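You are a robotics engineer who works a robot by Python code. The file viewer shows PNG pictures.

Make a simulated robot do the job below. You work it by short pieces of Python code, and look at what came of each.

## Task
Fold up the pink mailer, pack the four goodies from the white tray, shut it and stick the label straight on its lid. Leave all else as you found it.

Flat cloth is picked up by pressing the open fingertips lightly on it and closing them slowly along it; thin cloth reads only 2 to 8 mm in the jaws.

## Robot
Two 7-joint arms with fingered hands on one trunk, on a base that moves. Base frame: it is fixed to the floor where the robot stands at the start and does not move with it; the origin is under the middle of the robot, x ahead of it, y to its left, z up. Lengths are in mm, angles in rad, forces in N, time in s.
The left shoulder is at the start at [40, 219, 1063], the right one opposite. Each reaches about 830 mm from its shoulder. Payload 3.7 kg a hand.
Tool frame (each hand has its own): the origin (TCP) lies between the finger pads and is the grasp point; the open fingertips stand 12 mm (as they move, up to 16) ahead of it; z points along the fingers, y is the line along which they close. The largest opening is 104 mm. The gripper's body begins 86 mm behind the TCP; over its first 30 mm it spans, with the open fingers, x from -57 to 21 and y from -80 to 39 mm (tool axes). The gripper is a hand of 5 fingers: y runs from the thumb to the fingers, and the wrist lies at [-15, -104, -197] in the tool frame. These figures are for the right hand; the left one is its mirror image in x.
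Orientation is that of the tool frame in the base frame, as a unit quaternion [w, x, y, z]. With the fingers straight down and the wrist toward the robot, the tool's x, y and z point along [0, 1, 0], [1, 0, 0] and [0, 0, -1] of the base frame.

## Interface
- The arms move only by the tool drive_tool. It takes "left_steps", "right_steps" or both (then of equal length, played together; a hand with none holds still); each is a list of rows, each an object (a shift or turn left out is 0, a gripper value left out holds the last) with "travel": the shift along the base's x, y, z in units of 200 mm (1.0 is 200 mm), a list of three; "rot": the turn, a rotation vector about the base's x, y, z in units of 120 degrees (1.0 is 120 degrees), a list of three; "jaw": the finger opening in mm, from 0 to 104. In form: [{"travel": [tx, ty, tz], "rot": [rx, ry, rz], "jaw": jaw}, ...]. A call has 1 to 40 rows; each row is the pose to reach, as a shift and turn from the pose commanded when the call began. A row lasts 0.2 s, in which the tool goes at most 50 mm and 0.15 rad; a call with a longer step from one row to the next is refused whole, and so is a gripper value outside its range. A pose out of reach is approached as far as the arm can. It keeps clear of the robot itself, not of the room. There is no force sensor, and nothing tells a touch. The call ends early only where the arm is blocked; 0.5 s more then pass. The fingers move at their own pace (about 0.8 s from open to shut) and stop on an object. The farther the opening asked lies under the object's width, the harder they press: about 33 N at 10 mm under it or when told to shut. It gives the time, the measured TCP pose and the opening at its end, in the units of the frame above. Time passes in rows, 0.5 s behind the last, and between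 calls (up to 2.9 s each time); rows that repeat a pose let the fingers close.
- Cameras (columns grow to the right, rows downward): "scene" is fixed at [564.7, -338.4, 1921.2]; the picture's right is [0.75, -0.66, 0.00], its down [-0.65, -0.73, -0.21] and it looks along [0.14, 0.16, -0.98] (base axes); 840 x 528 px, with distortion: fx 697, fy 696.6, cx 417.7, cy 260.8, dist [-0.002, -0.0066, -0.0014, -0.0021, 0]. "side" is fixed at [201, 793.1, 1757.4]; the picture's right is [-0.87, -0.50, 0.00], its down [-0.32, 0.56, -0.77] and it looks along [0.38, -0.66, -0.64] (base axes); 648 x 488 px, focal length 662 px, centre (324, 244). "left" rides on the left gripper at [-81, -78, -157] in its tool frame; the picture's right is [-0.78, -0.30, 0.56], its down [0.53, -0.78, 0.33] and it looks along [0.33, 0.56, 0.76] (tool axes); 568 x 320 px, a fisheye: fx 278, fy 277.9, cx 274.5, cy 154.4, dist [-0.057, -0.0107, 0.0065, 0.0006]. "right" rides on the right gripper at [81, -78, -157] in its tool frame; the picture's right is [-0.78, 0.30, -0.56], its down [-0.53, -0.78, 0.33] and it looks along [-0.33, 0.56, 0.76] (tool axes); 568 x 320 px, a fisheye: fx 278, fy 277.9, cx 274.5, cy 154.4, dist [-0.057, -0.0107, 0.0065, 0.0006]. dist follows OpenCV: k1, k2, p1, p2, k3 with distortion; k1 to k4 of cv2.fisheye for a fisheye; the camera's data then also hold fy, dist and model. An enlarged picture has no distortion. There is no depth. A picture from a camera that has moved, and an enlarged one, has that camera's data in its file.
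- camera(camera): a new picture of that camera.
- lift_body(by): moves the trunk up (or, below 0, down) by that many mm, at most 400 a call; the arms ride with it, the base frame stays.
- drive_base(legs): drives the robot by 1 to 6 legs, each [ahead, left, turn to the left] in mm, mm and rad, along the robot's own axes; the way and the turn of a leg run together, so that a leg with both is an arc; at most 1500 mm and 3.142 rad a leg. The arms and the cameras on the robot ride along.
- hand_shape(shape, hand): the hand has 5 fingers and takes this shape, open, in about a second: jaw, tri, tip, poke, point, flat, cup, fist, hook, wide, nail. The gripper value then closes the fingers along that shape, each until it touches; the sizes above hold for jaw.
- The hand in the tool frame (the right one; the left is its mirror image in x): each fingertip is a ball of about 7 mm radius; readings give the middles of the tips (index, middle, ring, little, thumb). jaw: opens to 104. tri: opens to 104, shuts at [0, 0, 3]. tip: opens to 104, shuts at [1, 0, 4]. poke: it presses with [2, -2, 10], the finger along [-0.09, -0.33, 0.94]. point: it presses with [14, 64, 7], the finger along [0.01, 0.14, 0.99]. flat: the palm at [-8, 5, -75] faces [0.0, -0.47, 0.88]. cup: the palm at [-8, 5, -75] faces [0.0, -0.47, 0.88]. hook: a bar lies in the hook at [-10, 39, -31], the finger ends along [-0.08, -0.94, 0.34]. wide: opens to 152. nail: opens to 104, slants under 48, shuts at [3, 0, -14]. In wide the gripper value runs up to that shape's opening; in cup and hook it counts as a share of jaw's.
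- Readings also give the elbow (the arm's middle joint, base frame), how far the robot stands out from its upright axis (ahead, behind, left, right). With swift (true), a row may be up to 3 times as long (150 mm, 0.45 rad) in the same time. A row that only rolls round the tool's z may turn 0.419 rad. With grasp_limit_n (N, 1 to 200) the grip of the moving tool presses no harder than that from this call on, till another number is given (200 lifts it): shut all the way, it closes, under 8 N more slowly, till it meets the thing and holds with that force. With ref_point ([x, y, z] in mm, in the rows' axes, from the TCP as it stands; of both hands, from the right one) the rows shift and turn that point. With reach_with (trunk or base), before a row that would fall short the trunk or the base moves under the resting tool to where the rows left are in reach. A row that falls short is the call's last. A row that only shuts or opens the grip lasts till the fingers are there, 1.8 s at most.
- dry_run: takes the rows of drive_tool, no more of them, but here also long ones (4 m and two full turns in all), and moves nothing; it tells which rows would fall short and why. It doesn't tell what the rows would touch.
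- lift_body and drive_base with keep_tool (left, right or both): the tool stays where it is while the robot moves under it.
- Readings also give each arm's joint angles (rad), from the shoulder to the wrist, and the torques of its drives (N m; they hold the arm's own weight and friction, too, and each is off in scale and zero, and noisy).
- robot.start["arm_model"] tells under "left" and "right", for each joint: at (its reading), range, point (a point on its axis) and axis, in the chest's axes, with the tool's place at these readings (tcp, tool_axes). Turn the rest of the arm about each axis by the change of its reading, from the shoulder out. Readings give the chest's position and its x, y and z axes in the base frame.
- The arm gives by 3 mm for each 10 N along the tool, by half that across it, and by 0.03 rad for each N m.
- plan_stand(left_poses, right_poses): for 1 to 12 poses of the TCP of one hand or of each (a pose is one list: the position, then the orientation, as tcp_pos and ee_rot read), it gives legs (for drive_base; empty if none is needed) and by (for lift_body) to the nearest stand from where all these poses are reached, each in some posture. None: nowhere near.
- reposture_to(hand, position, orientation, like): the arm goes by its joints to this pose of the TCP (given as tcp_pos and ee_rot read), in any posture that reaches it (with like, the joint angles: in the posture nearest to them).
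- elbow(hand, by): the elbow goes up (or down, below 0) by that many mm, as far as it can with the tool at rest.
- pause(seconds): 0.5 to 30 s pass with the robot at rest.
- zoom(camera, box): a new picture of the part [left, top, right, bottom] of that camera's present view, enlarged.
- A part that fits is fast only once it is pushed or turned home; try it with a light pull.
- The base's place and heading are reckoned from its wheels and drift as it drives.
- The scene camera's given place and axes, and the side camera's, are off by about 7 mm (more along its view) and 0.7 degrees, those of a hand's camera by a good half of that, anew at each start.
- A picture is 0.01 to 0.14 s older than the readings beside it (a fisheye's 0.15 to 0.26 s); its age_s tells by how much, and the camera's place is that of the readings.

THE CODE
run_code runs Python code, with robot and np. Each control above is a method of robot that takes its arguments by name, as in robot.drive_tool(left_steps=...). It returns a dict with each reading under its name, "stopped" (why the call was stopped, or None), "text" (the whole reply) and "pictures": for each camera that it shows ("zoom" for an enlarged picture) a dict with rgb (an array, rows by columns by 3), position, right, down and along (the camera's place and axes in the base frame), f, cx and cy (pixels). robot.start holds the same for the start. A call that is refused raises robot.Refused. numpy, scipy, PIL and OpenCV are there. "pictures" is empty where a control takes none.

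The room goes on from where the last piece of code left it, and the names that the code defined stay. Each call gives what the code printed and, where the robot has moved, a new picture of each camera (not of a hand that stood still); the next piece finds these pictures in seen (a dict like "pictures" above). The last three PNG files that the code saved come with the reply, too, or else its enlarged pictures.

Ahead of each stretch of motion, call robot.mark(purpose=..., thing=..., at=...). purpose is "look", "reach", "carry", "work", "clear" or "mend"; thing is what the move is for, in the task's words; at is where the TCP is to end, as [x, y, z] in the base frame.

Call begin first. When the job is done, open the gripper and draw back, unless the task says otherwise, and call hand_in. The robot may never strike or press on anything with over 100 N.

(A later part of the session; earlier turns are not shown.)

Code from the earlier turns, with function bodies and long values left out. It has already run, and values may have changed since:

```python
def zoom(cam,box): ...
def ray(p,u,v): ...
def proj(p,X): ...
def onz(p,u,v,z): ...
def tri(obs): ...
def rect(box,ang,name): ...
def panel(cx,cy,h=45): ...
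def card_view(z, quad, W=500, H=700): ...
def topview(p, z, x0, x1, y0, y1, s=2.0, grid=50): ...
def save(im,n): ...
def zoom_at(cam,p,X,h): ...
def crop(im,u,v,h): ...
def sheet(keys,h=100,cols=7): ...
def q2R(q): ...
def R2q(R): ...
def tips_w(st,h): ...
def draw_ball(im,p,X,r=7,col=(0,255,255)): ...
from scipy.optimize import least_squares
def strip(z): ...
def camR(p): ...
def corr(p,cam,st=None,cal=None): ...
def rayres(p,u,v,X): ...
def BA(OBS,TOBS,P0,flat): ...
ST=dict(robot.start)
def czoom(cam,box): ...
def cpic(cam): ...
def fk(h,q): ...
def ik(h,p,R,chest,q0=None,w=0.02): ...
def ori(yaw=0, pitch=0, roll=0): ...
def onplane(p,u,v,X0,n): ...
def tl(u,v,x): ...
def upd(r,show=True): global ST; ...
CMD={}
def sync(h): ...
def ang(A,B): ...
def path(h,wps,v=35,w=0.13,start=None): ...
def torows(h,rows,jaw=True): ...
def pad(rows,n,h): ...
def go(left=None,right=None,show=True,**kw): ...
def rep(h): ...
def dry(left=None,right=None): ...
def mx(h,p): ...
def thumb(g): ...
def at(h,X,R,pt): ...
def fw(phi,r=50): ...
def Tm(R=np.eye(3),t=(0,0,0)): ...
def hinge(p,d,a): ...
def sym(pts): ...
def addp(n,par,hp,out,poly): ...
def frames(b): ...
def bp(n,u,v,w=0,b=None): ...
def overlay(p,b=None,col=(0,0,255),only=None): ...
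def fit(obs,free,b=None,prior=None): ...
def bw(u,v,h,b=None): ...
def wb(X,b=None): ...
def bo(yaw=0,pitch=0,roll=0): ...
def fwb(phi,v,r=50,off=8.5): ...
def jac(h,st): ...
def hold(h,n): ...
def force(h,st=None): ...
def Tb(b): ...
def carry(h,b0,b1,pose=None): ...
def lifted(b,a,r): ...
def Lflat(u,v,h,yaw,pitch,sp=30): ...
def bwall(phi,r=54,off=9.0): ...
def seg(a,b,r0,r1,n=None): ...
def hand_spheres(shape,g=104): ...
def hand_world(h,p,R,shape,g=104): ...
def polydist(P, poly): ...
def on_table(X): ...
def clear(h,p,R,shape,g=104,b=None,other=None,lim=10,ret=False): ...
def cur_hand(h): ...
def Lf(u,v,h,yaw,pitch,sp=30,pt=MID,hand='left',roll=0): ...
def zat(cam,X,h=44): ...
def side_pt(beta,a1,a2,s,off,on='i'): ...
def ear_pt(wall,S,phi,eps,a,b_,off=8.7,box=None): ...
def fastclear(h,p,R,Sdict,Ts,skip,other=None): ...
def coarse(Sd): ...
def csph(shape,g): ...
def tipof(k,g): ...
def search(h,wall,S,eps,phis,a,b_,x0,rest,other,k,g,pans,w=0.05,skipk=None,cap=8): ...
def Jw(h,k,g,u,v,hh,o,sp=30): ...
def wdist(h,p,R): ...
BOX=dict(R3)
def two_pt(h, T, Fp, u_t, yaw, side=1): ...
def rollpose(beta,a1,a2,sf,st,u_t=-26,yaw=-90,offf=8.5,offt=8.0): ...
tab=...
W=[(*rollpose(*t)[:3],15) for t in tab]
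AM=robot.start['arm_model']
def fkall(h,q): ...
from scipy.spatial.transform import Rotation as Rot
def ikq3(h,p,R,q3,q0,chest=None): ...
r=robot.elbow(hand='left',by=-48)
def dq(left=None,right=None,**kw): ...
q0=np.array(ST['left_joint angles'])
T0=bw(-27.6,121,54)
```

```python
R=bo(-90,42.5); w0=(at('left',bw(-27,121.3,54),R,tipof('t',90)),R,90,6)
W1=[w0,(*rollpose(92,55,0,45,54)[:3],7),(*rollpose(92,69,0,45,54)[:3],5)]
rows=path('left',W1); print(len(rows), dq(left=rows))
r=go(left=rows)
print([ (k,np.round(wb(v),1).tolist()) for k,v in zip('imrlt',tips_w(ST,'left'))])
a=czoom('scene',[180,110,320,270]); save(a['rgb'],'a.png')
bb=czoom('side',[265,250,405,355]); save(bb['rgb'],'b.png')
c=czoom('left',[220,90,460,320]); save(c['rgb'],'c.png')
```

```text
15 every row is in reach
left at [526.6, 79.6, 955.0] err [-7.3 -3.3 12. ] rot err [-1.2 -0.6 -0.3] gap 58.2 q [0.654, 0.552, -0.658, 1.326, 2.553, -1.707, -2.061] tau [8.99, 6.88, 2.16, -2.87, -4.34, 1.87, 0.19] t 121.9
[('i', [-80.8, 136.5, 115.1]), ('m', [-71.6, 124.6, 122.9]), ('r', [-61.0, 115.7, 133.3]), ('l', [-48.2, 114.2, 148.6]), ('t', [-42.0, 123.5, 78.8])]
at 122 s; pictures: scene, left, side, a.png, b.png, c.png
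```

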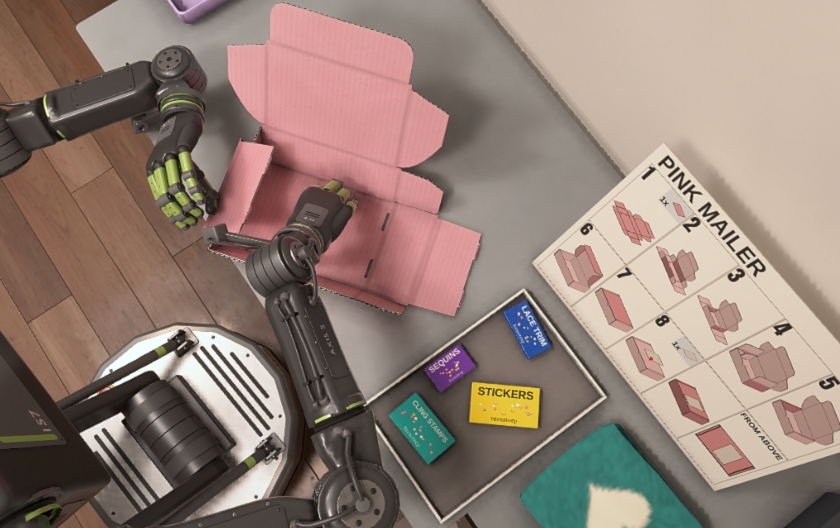

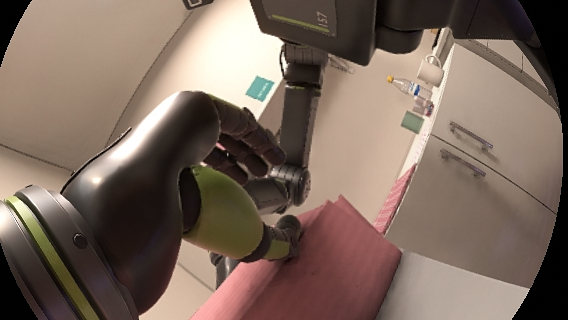

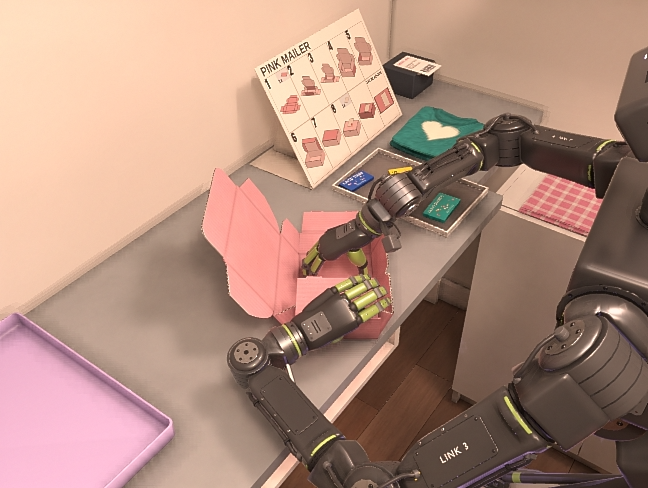

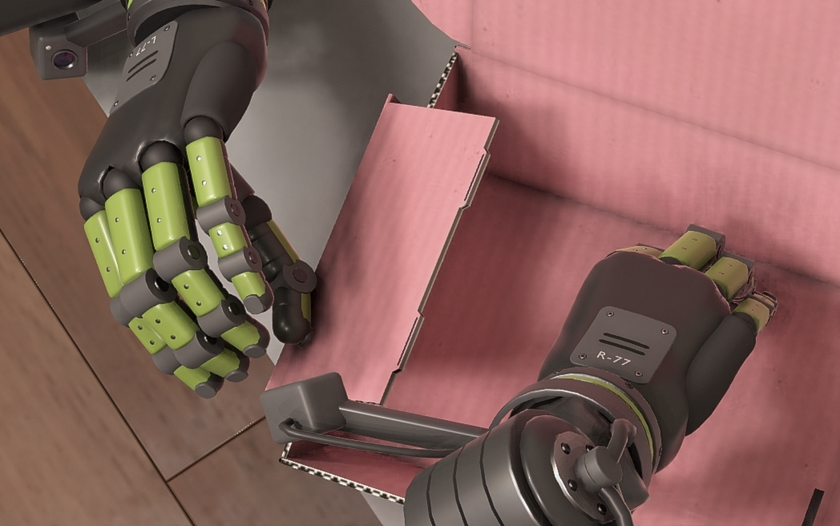

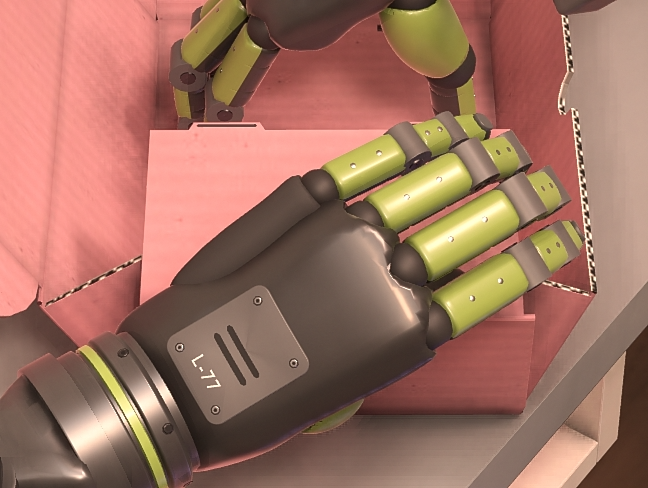

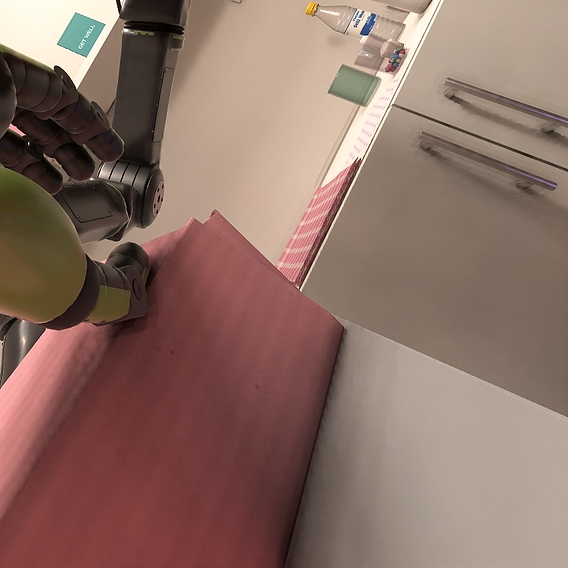

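```python
import dis
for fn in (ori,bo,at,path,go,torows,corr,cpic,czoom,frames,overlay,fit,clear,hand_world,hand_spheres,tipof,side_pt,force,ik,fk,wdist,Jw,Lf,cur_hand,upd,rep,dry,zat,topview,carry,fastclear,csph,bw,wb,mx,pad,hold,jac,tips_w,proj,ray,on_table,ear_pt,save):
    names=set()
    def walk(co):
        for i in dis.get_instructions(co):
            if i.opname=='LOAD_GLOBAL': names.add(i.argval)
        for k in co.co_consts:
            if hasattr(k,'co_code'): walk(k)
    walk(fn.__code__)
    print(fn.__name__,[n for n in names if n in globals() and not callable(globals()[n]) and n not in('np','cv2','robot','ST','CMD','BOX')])
p=np.array(ST['left_tcp_pos']); Rl=q2R(ST['left_ee_rot'])
print('cam',p+Rl@np.array([-81,-78,-157]),'wrist',p+Rl@np.array([15,-104,-197]))
print(force('left')); rep('right')
```

```text
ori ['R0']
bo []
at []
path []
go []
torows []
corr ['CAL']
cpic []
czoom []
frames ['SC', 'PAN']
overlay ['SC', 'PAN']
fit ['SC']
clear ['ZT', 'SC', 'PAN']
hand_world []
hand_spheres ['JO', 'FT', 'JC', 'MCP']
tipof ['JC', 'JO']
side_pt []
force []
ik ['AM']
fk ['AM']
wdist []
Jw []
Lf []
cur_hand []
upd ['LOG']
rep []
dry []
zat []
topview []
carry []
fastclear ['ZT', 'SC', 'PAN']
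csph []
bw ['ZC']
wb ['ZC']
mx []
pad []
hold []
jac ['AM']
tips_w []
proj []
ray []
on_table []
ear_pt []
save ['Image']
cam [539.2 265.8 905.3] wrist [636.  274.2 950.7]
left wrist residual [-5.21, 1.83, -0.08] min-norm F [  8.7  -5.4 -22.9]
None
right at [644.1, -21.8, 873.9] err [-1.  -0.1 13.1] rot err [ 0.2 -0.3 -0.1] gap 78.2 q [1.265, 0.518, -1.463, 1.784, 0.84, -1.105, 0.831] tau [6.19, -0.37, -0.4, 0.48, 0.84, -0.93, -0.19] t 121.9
at 122 s; pictures: none, as the robot has not moved
```

```python
R0=np.array([[0.,1,0],[1,0,0],[0,0,-1]])
print(np.round(ori(0,0),2).tolist(), np.round(Rot.from_matrix(bo(0,0.3)@CMD['right'][1].T).as_rotvec(),3))
obs=[(a,498,119,'iL',(68.4,257.2)),(a,389,94,'oL',(75.7,185)),(a,454,48,'B',(142.3,113.3)),(a,281,461,'F',(-142.4,113.5)),
(bb,150,130,'iL',(68.4,257.2)),(bb,534,318,'oL',(-75.7,185)),(bb,526,414,'oL',(-75.7,116)),(bb,596,294,'F',(-142.4,113.5)),(bb,42,305,'B',(142.3,113.3)),
(c,196,218,'oL',(-75.7,185)),(c,345,327,'oL',(-75.7,116))]
b0=dict(BOX); b0.update(oL=80)
res=fit(obs,['x','y','yaw','F','B','oL','sL','iL'],b=b0)
s1=cpic('scene'); save(overlay(s1,res),'s.png'); save(overlay(a,res),'a.png'); save(overlay(bb,res),'b.png')
```

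```text
[[0.0, 1.0, 0.0], [1.0, 0.0, 0.0], [0.0, 0.0, -1.0]] [-0. -0.  0.]
{'x': np.float64(639.1), 'y': np.float64(-4.4), 'yaw': np.float64(29.9), 'F': np.float64(67.2), 'B': np.float64(59.0), 'oL': np.float64(78.6), 'sL': np.float64(71.7), 'iL': np.float64(-0.5)} res [0.7 1.3 0.2 0.2 1.2 1.9 2.8 0.6 0.1 2.3 3.5]
at 122 s; pictures: s.png, a.png, b.png
```

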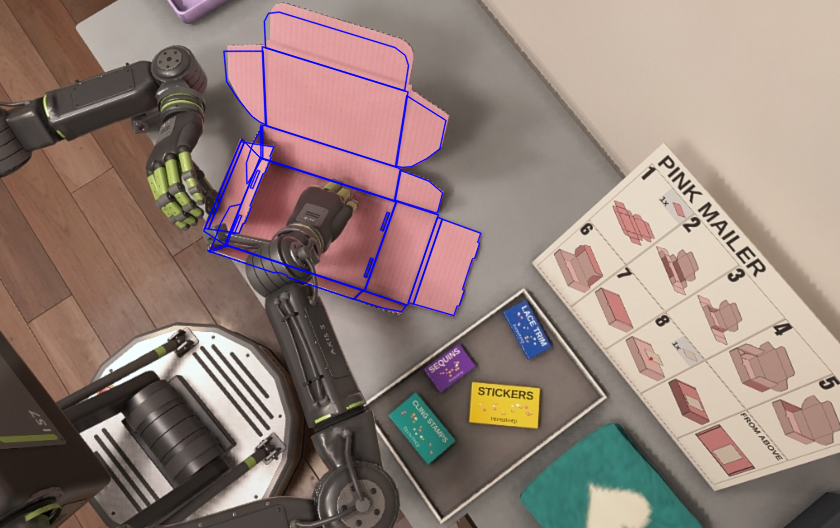

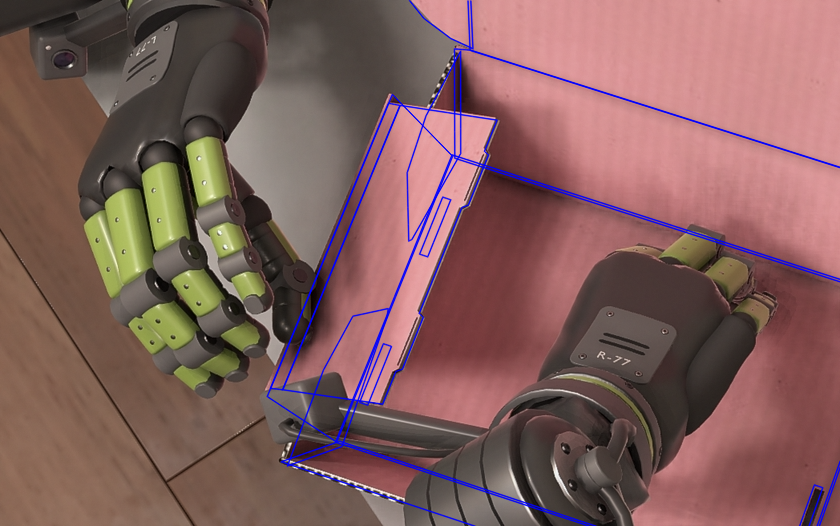

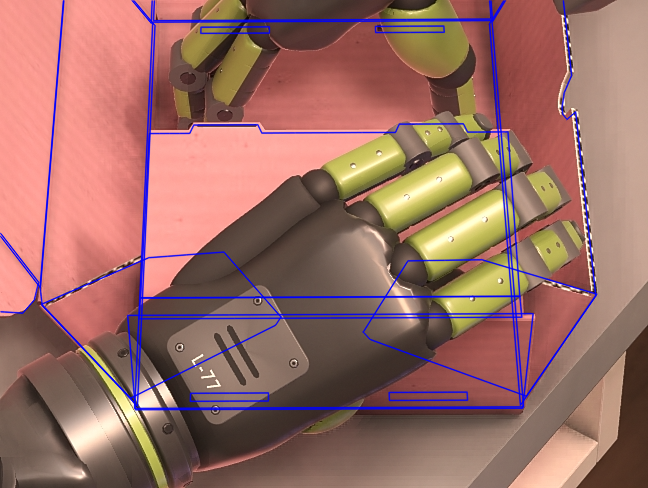

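```python
BOX.update({k:float(res[k]) for k in ['x','y','yaw','F','B','oL','sL','iL']}); BOX['yaw']=30.2; BOX['x']=638.8; BOX['lid']=6
from scipy.spatial.transform import Slerp
def sl(Ra,Rb,t): return Slerp([0,1],Rot.from_matrix([Ra,Rb]))([t]).as_matrix()[0]
Rc=CMD['left'][1]; Rg=bo(-90,55); print(np.degrees(ang(Rc,Rg)), CMD['left'][2])
def Tw(u,v,hh,R,g,sp,h='left'): return (at(h,bw(u,v,hh),R,tipof('t',g)),R,g,sp)
WB=[Tw(-42,128,86,Rc,58,20),Tw(-40,152,88,sl(Rc,Rg,0.25),75,25),Tw(-34,176,68,sl(Rc,Rg,0.65),104,25),Tw(-28,174,44,Rg,104,25)]
for be,pi in ((50,55),(62,53),(74,50),(84,48)):
    v,hh=side_pt(be,60,0,54,8.3,'o'); WB.append(Tw(-26,v,hh,bo(-90,pi),104 if be<70 else (95 if be<80 else 80),14))
WB+=[(*rollpose(92,55,0,45,54)[:3],10),(*rollpose(92,69,0,45,54)[:3],5)]
rows=path('left',WB); print(len(rows),dq(left=rows))
bs=dict(BOX); bs.update(oL=50,sL=70,iL=10,eFL=72,eBL=73)
for i,(p,R_,g) in enumerate(rows):
    tv=wb(p+R_@mx('left',tipof('t',g)))
    b_=dict(bs)
    if i>len(rows)-12: b_['oL']=float(np.clip(np.degrees(np.arctan2(tv[2],tv[1]-116))+9,50,92)); b_['sL']=min(70,150-b_['oL']); b_['iL']=0
    print(i,np.round(tv),round(g),round((p+R_@np.array([-81,-78,-157]))[2]),clear('left',p,R_,'jaw',g,b=b_,other=cur_hand('right'),lim=8))
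```

```text
65.32776030845567 54.23186686889491
17 every row is in reach
0 [-36. 125.  74.] 56 918 t/iL:-10 t/eFL:-2
1 [-42. 128.  86.] 58 932 t/iL:-9 t/eFL:7
2 [-42. 138.  89.] 66 942 t/iL:-2
3 [-40. 150.  89.] 73 950 t/iL:7
4 [-38. 158.  84.] 81 956 
5 [-36. 166.  79.] 90 962 
6 [-34. 172.  73.] 98 969 
7 [-34. 177.  67.] 104 975 
8 [-33. 177.  60.] 104 978 
9 [-30. 176.  51.] 104 979 t/sL:7 t/oL:7
10 [-27. 174.  43.] 104 981 t/sL:7 t/oL:7
11 [-26. 161.  36.] 104 974 t/sL:2 t/oL:2
12 [-26. 150.  41.] 104 982 t/oL:-1 t/sL:1
13 [-26. 137.  49.] 93 996 t/eFL:-5 t/oL:-0 t/sL:5
14 [-26. 126.  52.] 68 995 t/eFL:-8 t/oL:-0 m/iL:6 i/iL:7 t/sL:8
15 [-26. 122.  52.] 55 1000 t/eFL:-8 m/iL:-2 i/iL:-1 t/oL:-0 r/iL:3
16 [-26. 121.  53.] 54 1017 i/iL:-7 m/iL:-7 t/eFL:-6 r/iL:-6 t/oL:-1 t/sL:7
at 122 s; pictures: scene, side
```

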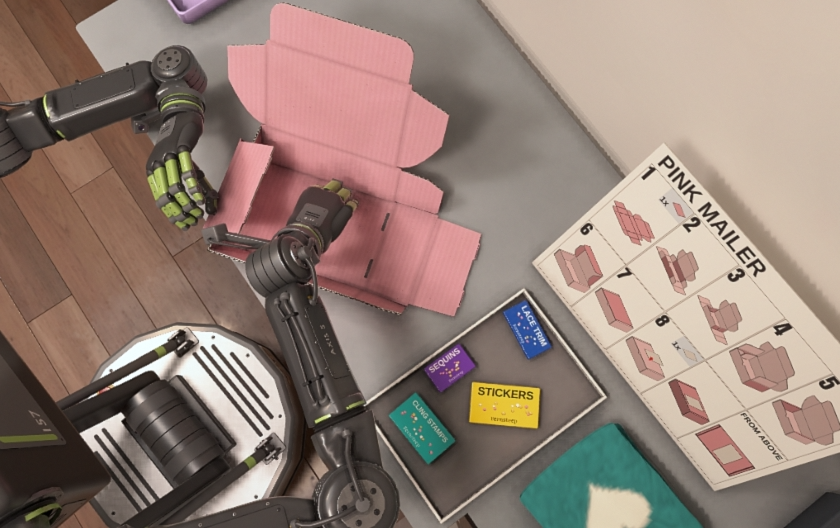

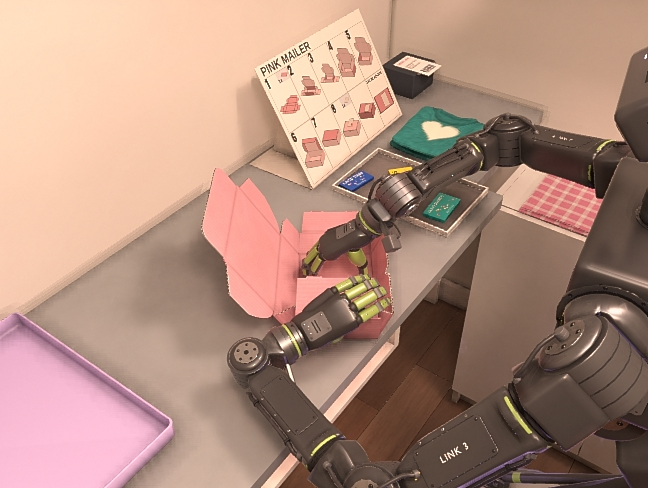

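```python
full=path('left',WB+[(*rollpose(*t)[:3],15) for t in tab[2:]]); print(len(full),dq(left=full))
WB1=WB[:3]+[Tw(-28,180,46,Rg,104,25)]
robot.mark(purpose='mend',thing='pink mailer left side wall',at=[float(x) for x in WB1[-1][0]])
r=go(left=path('left',WB1))
print([ (k,np.round(wb(v),1).tolist()) for k,v in zip('imrlt',tips_w(ST,'left'))])
a=czoom('scene',[150,100,310,280]); save(overlay(a,bs),'a.png')
bb=czoom('side',[265,260,405,365]); save(overlay(bb,bs),'b.png')
c=cpic('left'); save(overlay(c,bs),'c.png')
```

```text
25 left hand would fall short: row 21, 22, 23, 24, 25 (row 21: joint 3, 5 at its end (1 is at the shoulder); short by 5.0 mm and 0.122 rad; another posture of the arm reaches the last pose; with reach_with the robot looks for a place
left at [536.8, 108.7, 958.6] err [-3.5 -0.6  0.8] rot err [-0.2  0.1  0. ] gap 101.3 q [0.002, 0.972, -0.333, 2.171, 2.325, -0.374, -1.395] tau [6.77, 5.45, 6.35, 5.33, 0.46, 0.11, 0.22] t 124.6
[('i', [-37.0, 112.9, 143.4]), ('m', [-19.9, 112.3, 142.4]), ('r', [-2.9, 114.6, 146.3]), ('l', [11.4, 132.8, 154.5]), ('t', [-31.8, 181.7, 46.1])]
at 125 s; pictures: scene, left, side, a.png, b.png, c.png
```

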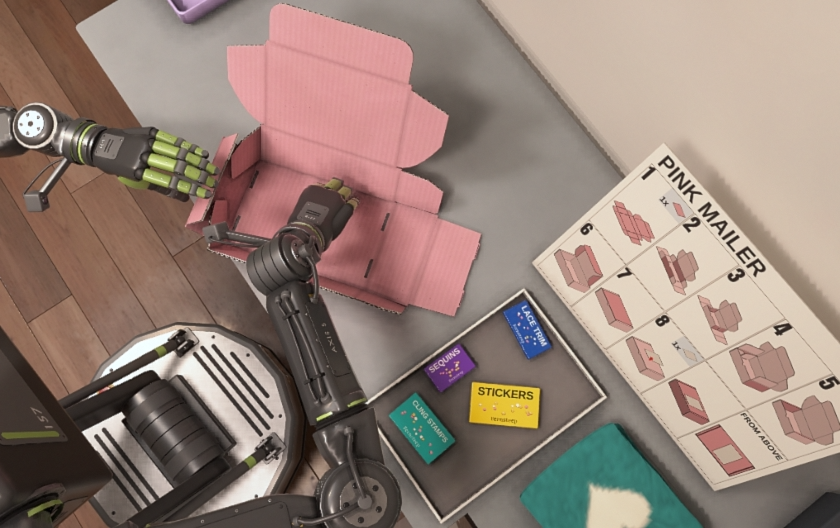

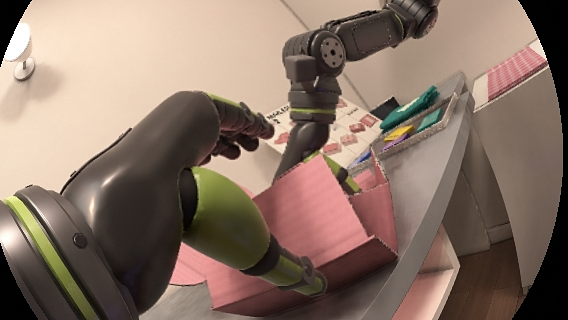

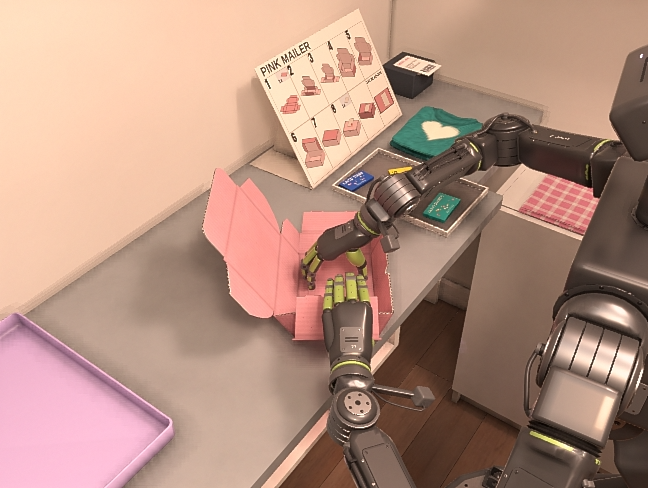

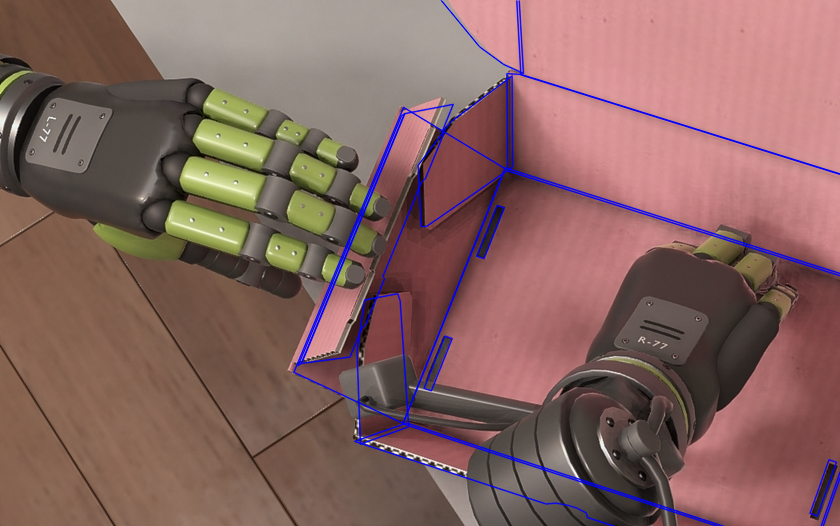

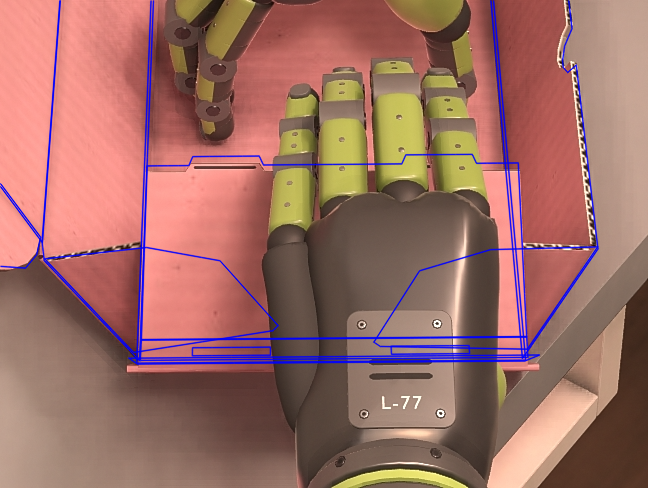

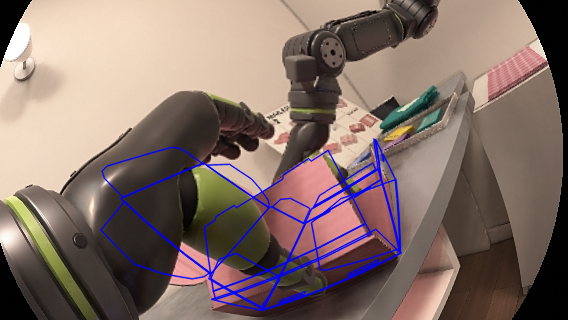

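```python
def mkraise(pitches,yaw=-90,ut=-25):
    W_=[Tw(ut,172,37,bo(yaw,pitches[0]),104,14)]
    for (be,g),pi in zip(((50,104),(62,104),(74,95),(84,80)),pitches[1:]):
        v,hh=side_pt(be,60,0,54,8.3,'o'); W_.append(Tw(ut,v,hh,bo(yaw,pi),g,14))
    return W_
for ps in [(55,55,53,50,48),(52,50,47,45,45),(48,45,42,42,44),(45,40,40,40,43)]:
  for yaw in (-90,-95,-85):
    W_=mkraise(ps,yaw)+[(*rollpose(*t,yaw=yaw if i<1 else -90)[:3],12) for i,t in enumerate(tab)]
    print(ps,yaw,dq(left=path('left',W_))[:120])
```

```text
(55, 55, 53, 50, 48) -90 left hand would fall short: row 11, 12, 13, 14, 15 (row 11: joint 3, 5 at its end (1 is at the shoulder); short by 5.0 m
(55, 55, 53, 50, 48) -95 every row is in reach
(55, 55, 53, 50, 48) -85 left hand would fall short: row 11, 12, 13, 14, 15 (row 11: joint 3, 5 at its end (1 is at the shoulder); short by 5.0 m
(52, 50, 47, 45, 45) -90 left hand would fall short: row 11, 12, 13, 14, 15 (row 11: joint 3, 5 at its end (1 is at the shoulder); short by 4.0 m
(52, 50, 47, 45, 45) -95 every row is in reach
(52, 50, 47, 45, 45) -85 left hand would fall short: row 12, 13, 14, 15, 16 (row 12: joint 3, 5 at its end (1 is at the shoulder); short by 5.0 m
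(48, 45, 42, 42, 44) -90 every row is in reach
(48, 45, 42, 42, 44) -95 every row is in reach
(48, 45, 42, 42, 44) -85 left hand would fall short: row 12, 13, 14, 15, 16 (row 12: joint 3, 5 at its end (1 is at the shoulder); short by 5.0 m
(45, 40, 40, 40, 43) -90 every row is in reach
(45, 40, 40, 40, 43) -95 every row is in reach
(45, 40, 40, 40, 43) -85 left hand would fall short: row 12, 13, 14, 15, 16 (row 12: joint 3, 5 at its end (1 is at the shoulder); short by 5.0 m
at 125 s; pictures: scene, side
```

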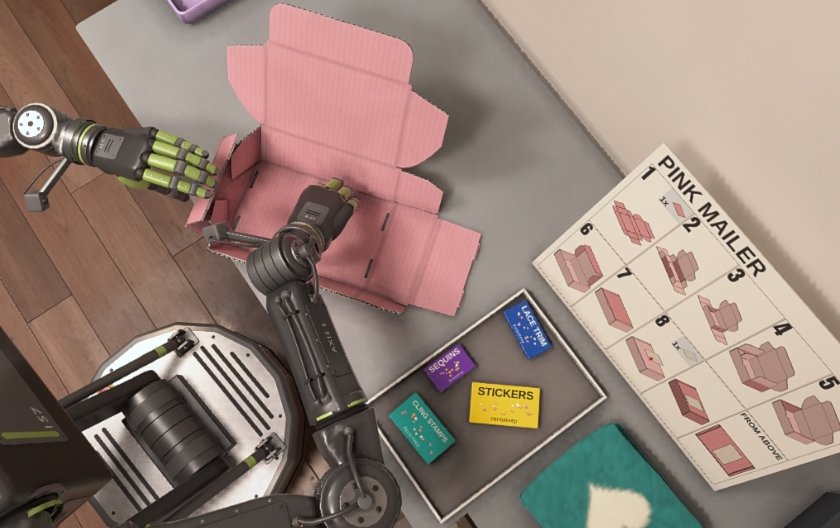

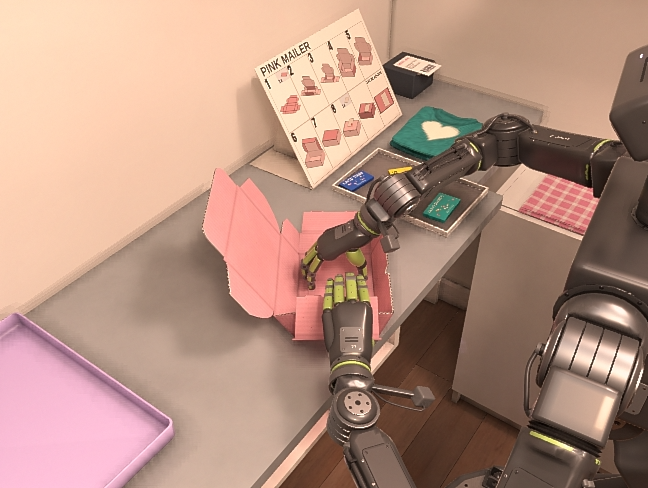

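```python
W_=mkraise((51,49,46,45,45),-95)+[(*rollpose(92,55,0,45,54,yaw=-94)[:3],9),(*rollpose(92,70,0,45,54,yaw=-92)[:3],5)]
rows=path('left',W_)
ok=dq(left=path('left',W_+[(*rollpose(*t)[:3],12) for t in tab[2:]])); print(len(rows),ok)
bad=False
for i,(p,R_,g) in enumerate(rows):
    tv=wb(p+R_@mx('left',tipof('t',g))); b_=dict(BOX); b_.update(eFL=95,eBL=95)
    b_['oL']=float(np.clip(np.degrees(np.arctan2(tv[2],tv[1]-116))+9,47,92)); b_['sL']=min(76,148-b_['oL']); b_['iL']=0
    print(i,np.round(tv),round(g),np.round(wb(p)),clear('left',p,R_,'jaw',g,b=b_,other=cur_hand('right'),lim=6))
if ok.startswith('every'):
    robot.mark(purpose='work',thing='pink mailer left inner wall',at=[float(x) for x in W_[-1][0]])
    r=go(left=rows)
    print([ (k,np.round(wb(v),1).tolist()) for k,v in zip('imrlt',tips_w(ST,'left'))])
    a=czoom('scene',[180,110,320,270]); save(a['rgb'],'a.png')
    bb=czoom('side',[265,250,405,355]); save(bb['rgb'],'b.png')
    c=czoom('left',[220,90,460,320]); save(c['rgb'],'c.png')
```

```text
7 every row is in reach
0 [-25. 173.  37.] 104 [-28. 138.  85.] 
1 [-25. 161.  35.] 104 [-28. 125.  81.] t/sL:-2 t/oL:-2 t/iL:5
2 [-25. 151.  40.] 104 [-28. 112.  84.] t/oL:-1 t/sL:-1
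3 [-25. 135.  50.] 91 [-28. 100.  88.] t/oL:-0 t/sL:4
4 [-26. 125.  52.] 66 [-28.  99.  83.] t/oL:-0 m/iL:1 i/iL:2 r/iL:5
5 [-26. 123.  52.] 55 [-27.  99.  78.] m/iL:-4 i/iL:-4 r/iL:-1 t/oL:0
6 [-26. 121.  53.] 54 [-27.  95.  75.] m/iL:-8 i/iL:-8 r/iL:-7 t/oL:-1 l/iL:6
left at [566.8, 64.2, 936.9] err [-1.   0.1 -0.7] rot err [0.2 0.2 0.1] gap 76.9 q [0.904, 1.072, -1.216, 2.147, 1.349, -0.272, -0.173] tau [12.1, 1.86, 8.69, 3.32, 0.14, 1.36, 0.29] t 126.5
[('i', [-34.9, 62.3, 93.1]), ('m', [-17.8, 62.5, 93.2]), ('r', [-0.2, 65.0, 95.7]), ('l', [13.5, 69.4, 106.6]), ('t', [-26.3, 134.2, 41.3])]
at 127 s; pictures: scene, left, side, a.png, b.png, c.png
```

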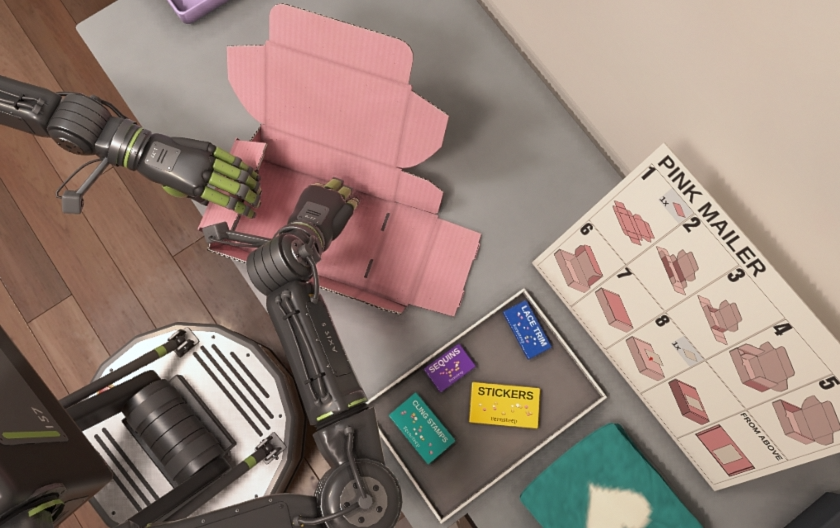

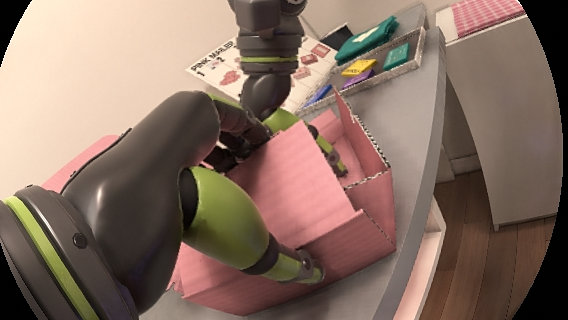

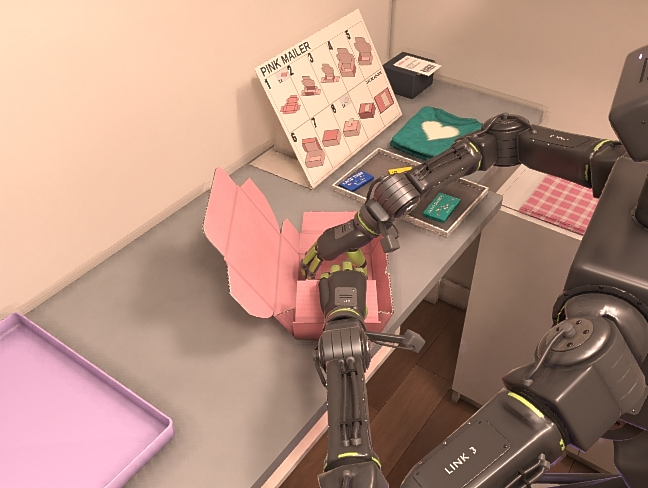

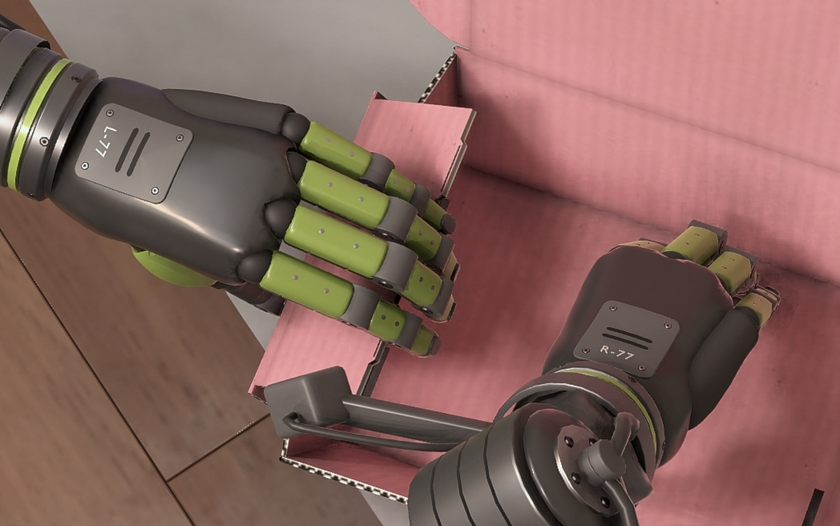

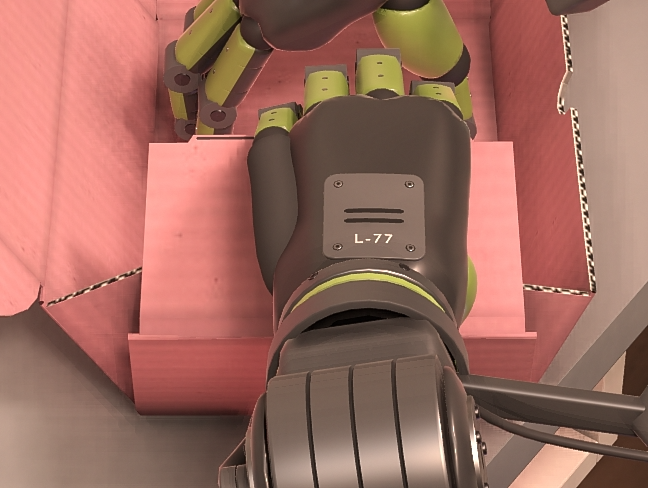

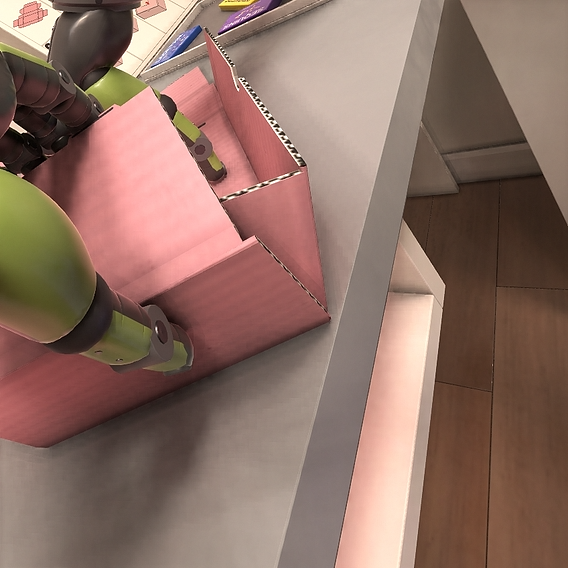

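```python
obs=[(a,473,109,'iL',(68.4,257.2)),(a,376,91,'oL',(75.7,185)),(a,454,48,'B',(142.3,113.3)),(a,281,461,'F',(-142.4,113.5)),(a,249,394,'oL',(-75.7,185)),
(bb,148,143,'iL',(68.4,257.2)),(bb,513,142,'iL',(-68.4,257.2)),(bb,537,333,'oL',(-75.7,185)),(bb,128,334,'oL',(75.7,185)),(bb,136,413,'oL',(75.7,116)),(bb,595,294,'F',(-142.4,113.5)),(bb,43,305,'B',(142.3,113.3)),
(c,149,86,'iL',(-68.4,257.2)),(c,256,237,'oL',(-75.7,185)),(c,330,319,'oL',(-75.7,116)),(c,306,166,'F',(-142.4,113.5))]
b0=dict(BOX); b0.update(oL=72)
res=fit(obs,['x','y','yaw','F','B','oL','sL','iL'],b=b0)
print(np.round(wb(bp('iL',0,257.2,b=res)),1)); force('left')
```

```text
{'x': np.float64(638.9), 'y': np.float64(-4.2), 'yaw': np.float64(30.0), 'F': np.float64(68.1), 'B': np.float64(59.1), 'oL': np.float64(72.4), 'sL': np.float64(71.8), 'iL': np.float64(-1.1)} res [1.9 0.7 0.5 0.8 1.7 0.6 1.1 1.3 0.6 1.3 0.8 0.4 2.2 1.9 3.1 2.9]
[  0.5  77.8 106.1]
left wrist residual [0.14, 0.5, 0.0] min-norm F [-0.3 -1.3  2.2]
at 127 s; pictures: none, as the robot has not moved
```

```python
BOX.update(x=638.9,y=-4.2,yaw=30.0,F=68.1,B=59.1)
pc,Rc,gc=CMD['left']
def mk(yaw,pm):
    return [(pc,Rc,88,3),Tw(-26,133,44,bo(yaw,pm-2),88,10),Tw(-26,121.8,54,bo(yaw,pm),88,10),Tw(-26,121.8,54,bo(yaw,pm),54,3.2),(*rollpose(92,55,0,45,54,yaw=-93)[:3],6),(*rollpose(92,70,0,45,54,yaw=-91)[:3],5)]
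for yaw in (-94,-97):
    W_=mk(yaw,51); rows=[(pc,Rc,88),(pc,Rc,88)]+path('left',W_[1:],start=(pc,Rc,88))
    full=[(pc,Rc,88),(pc,Rc,88)]+path('left',W_[1:]+[(*rollpose(*t)[:3],12) for t in tab[2:]],start=(pc,Rc,88))
    ok=dq(left=full); print(yaw,len(rows),ok)
    if ok.startswith('every'): break
print([round(x[2]) for x in rows])
if ok.startswith('every'):
    robot.mark(purpose='mend',thing='pink mailer left inner wall',at=[float(x) for x in W_[-1][0]])
    r=go(left=rows)
    print([ (k,np.round(wb(v),1).tolist()) for k,v in zip('imrlt',tips_w(ST,'left'))]); force('left')
    a=czoom('scene',[180,110,320,270]); save(a['rgb'],'a.png')
    bb=czoom('side',[265,250,405,355]); save(bb['rgb'],'b.png')
    c=czoom('left',[220,90,460,320]); save(c['rgb'],'c.png')
```

```text
-94 13 every row is in reach
[88, 88, 88, 88, 88, 84, 78, 72, 65, 59, 55, 55, 54]
left at [569.4, 65.7, 942.8] err [0.9 1.  5.2] rot err [-0.4 -0.2  0.1] gap 50.5 q [1.009, 1.091, -1.337, 2.152, 1.267, -0.209, -0.058] tau [10.04, 2.64, 5.38, 2.44, 0.01, 0.16, 0.29] t 130.7
[('i', [-31.8, 71.8, 94.9]), ('m', [-15.2, 67.2, 95.6]), ('r', [1.5, 72.1, 95.8]), ('l', [16.3, 78.5, 107.0]), ('t', [-24.6, 121.7, 58.0])]
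left wrist residual [0.04, -0.71, 0.0] min-norm F [-1.7  0.7 -2.8]
at 131 s; pictures: scene, left, side, a.png, b.png, c.png
```

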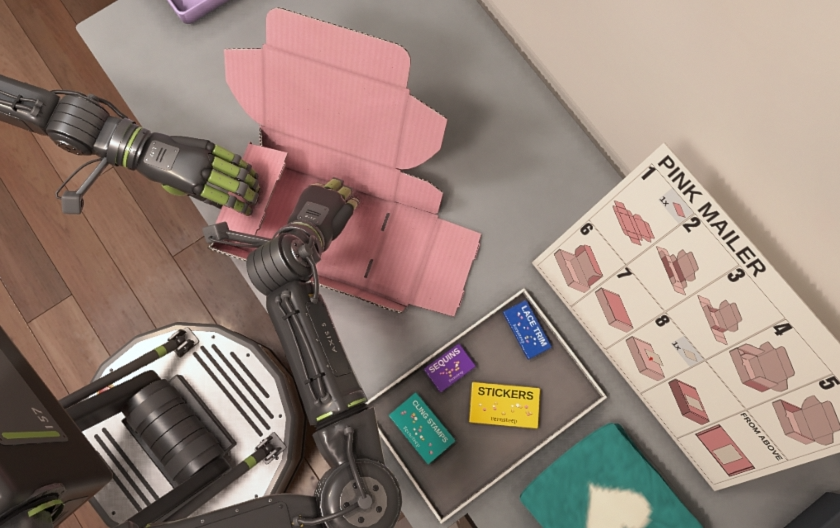

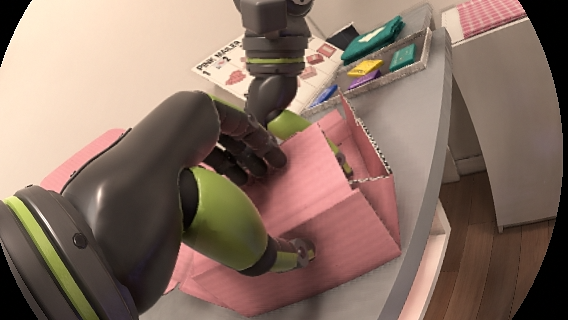

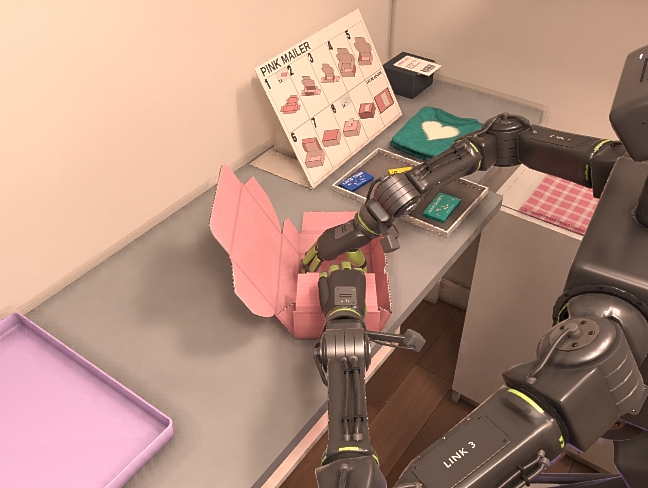

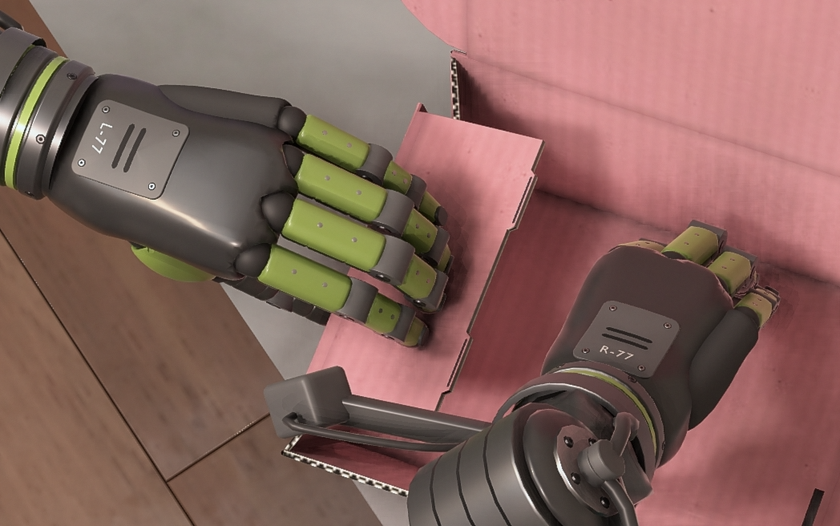

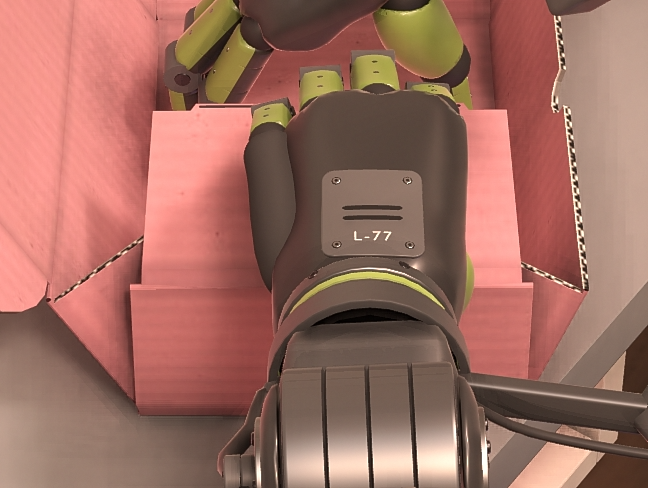

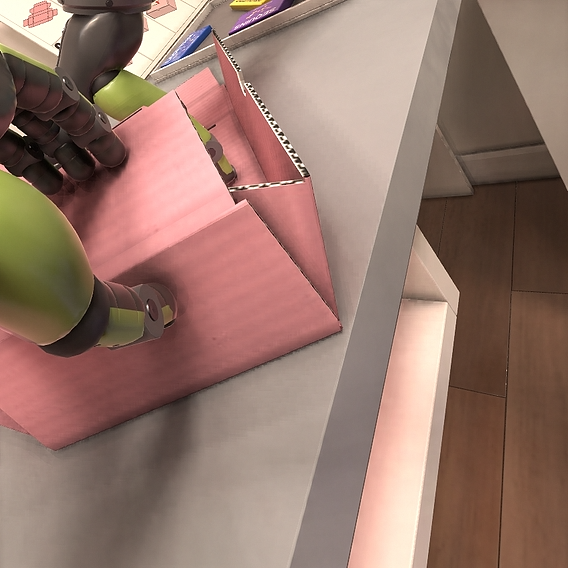

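```python
obs=[(a,543,140,'iL',(68.4,257.2)),(a,418,103,'oL',(75.7,185)),(a,452,53,'B',(142.3,113.3)),(a,282,453,'F',(-142.4,113.5)),
(bb,153,111,'iL',(68.4,257.2)),(bb,508,109,'iL',(-68.4,257.2)),(bb,533,283,'oL',(-75.7,185)),(bb,131,285,'oL',(75.7,185)),(bb,138,415,'oL',(75.7,116)),(bb,586,292,'F',(-142.4,113.5)),(bb,50,302,'B',(142.3,113.3)),
(c,174,90,'iL',(-68.4,257.2)),(c,247,200,'oL',(-75.7,185)),(c,341,330,'oL',(-75.7,116)),(c,309,178,'F',(-142.4,113.5))]
b0=dict(BOX); b0.update(oL=92)
res=fit(obs,['x','y','yaw','F','B','oL','sL','iL'],b=b0)
print(np.round(wb(bp('iL',0,257.2,b=res)),1),np.round(wb(bp('iL',0,193,b=res)),1))
b1=dict(res); b1.update(eFL=94,eBL=94)
save(overlay(c,b1),'c.png'); save(overlay(bb,b1),'b.png')
```

```text
{'x': np.float64(638.8), 'y': np.float64(-4.5), 'yaw': np.float64(29.9), 'F': np.float64(71.3), 'B': np.float64(61.6), 'oL': np.float64(91.3), 'sL': np.float64(66.3), 'iL': np.float64(-1.2)} res [2.2 1.6 0.6 0.7 0.5 1.2 0.8 0.7 2.1 0.6 0.3 1.6 2.1 3.6 2.4]
[-0.2 47.3 94.9] [ -0.1 105.8  69.3]
at 131 s; pictures: c.png, b.png
```

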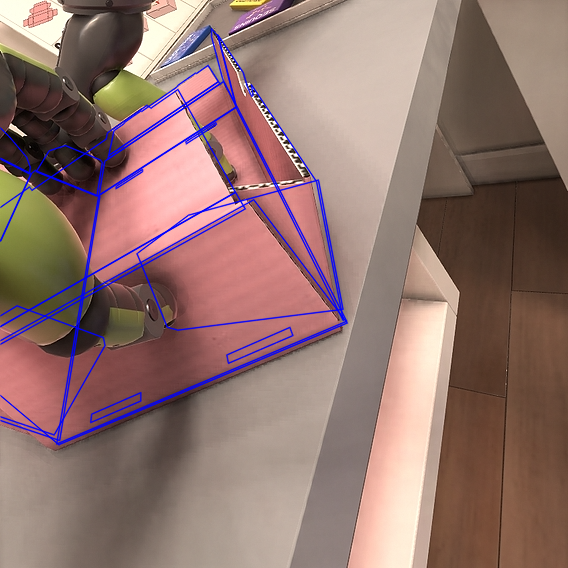

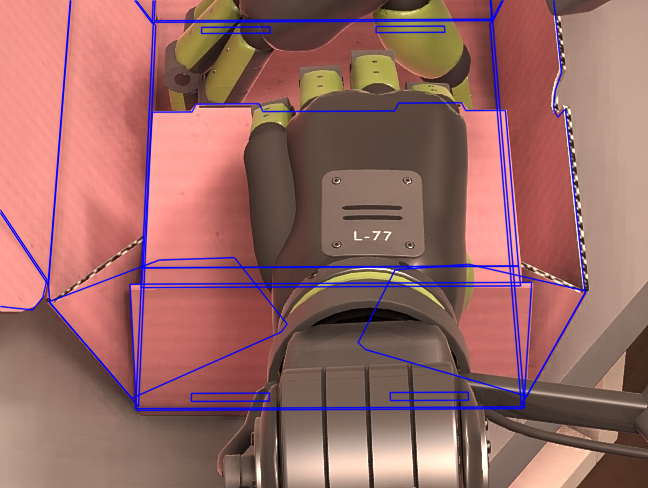

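```python
def edge_fit(pic,uv,n,e0,e1,b,key,rng):
    best=[]
    for v_ in rng:
        b_=dict(b); b_[key]=v_
        A=np.array(proj(pic,bp(n,*e0,b=b_))); B_=np.array(proj(pic,bp(n,*e1,b=b_))); d=(B_-A)/np.linalg.norm(B_-A); w=np.array(uv)-A
        best.append((abs(d[0]*w[1]-d[1]*w[0]),v_))
    return min(best)
print(edge_fit(bb,(142,239),'eBL',(141,112),(137.5,158.3),res,'eBL',np.arange(70,150)))
print(edge_fit(a,(456,118),'eBL',(141,112),(137.5,158.3),res,'eBL',np.arange(70,150)))
print(edge_fit(bb,(521,263),'eFL',(-141,112),(-137.5,158.3),res,'eFL',np.arange(70,150)))
print(edge_fit(c,(229,190),'eFL',(-141,112),(-137.5,158.3),res,'eFL',np.arange(70,150)))
b1=dict(res); b1.update(eFL=110,eBL=110)
for n,pts in (('eBL',[(137.5,158.3),(123.5,183),(141,112)]),('eFL',[(-137.5,158.3),(-124.3,183),(-141,112)])):
    print(n,[np.round(wb(bp(n,*q,b=b1)),1).tolist() for q in pts])
rc=cpic('right'); save(overlay(rc,b1),'r.png'); save(rc['rgb'],'r2.png')
```

```text
Traceback (most recent call last):
  File "code100", line 8, in <module>
    print(edge_fit(bb,(142,239),'eBL',(141,112),(137.5,158.3),res,'eBL',np.arange(70,150)))
          ~~~~~~~~^^^^^^^^^^^^^^^^^^^^^^^^^^^^^^^^^^^^^^^^^^^^^^^^^^^^^^^^^^^^^^^^^^^^^^^^
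  File "code100", line 6, in edge_fit
    best.append((abs(d[0]*w[1]-d[1]*w[0]),v_))
                          ~^^^
IndexError: index 1 is out of bounds for axis 0 with size 1
at 131 s; pictures: none, as the robot has not moved
```

```python
def pj(pic,X): return np.array(proj(pic,X)).reshape(-1)
def edge_fit(pic,uv,n,e0,e1,b,key,rng):
    best=[]
    for v_ in rng:
        b_=dict(b); b_[key]=v_
        A=pj(pic,bp(n,*e0,b=b_)); B_=pj(pic,bp(n,*e1,b=b_)); d=(B_-A)/np.linalg.norm(B_-A); w=np.array(uv)-A
        best.append((round(float(abs(d[0]*w[1]-d[1]*w[0])),1),int(v_)))
    return min(best)
print(edge_fit(bb,(142,239),'eBL',(141,112),(137.5,158.3),res,'eBL',np.arange(70,150)))
print(edge_fit(a,(456,118),'eBL',(141,112),(137.5,158.3),res,'eBL',np.arange(70,150)))
print(edge_fit(bb,(521,263),'eFL',(-141,112),(-137.5,158.3),res,'eFL',np.arange(70,150)))
print(edge_fit(c,(229,190),'eFL',(-141,112),(-137.5,158.3),res,'eFL',np.arange(70,150)))
b1=dict(res); b1.update(eFL=110,eBL=110)
for n,pts in (('eBL',[(137.5,158.3),(123.5,183),(141,112)]),('eFL',[(-137.5,158.3),(-124.3,183),(-141,112)])):
    print(n,[np.round(wb(bp(n,*q,b=b1)),1).tolist() for q in pts])
rc=cpic('right'); save(overlay(rc,b1),'r.png'); save(rc['rgb'],'r2.png')
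```

```text
(0.5, 115)
(0.6, 114)
(0.2, 109)
(0.3, 110)
eBL [[66.7, 94.2, 72.9], [39.8, 85.8, 71.6], [106.4, 109.9, 55.5]]
eFL [[-54.7, 94.3, 70.4], [-28.6, 85.9, 65.4], [-96.7, 110.1, 59.9]]
at 131 s; pictures: r.png, r2.png
```

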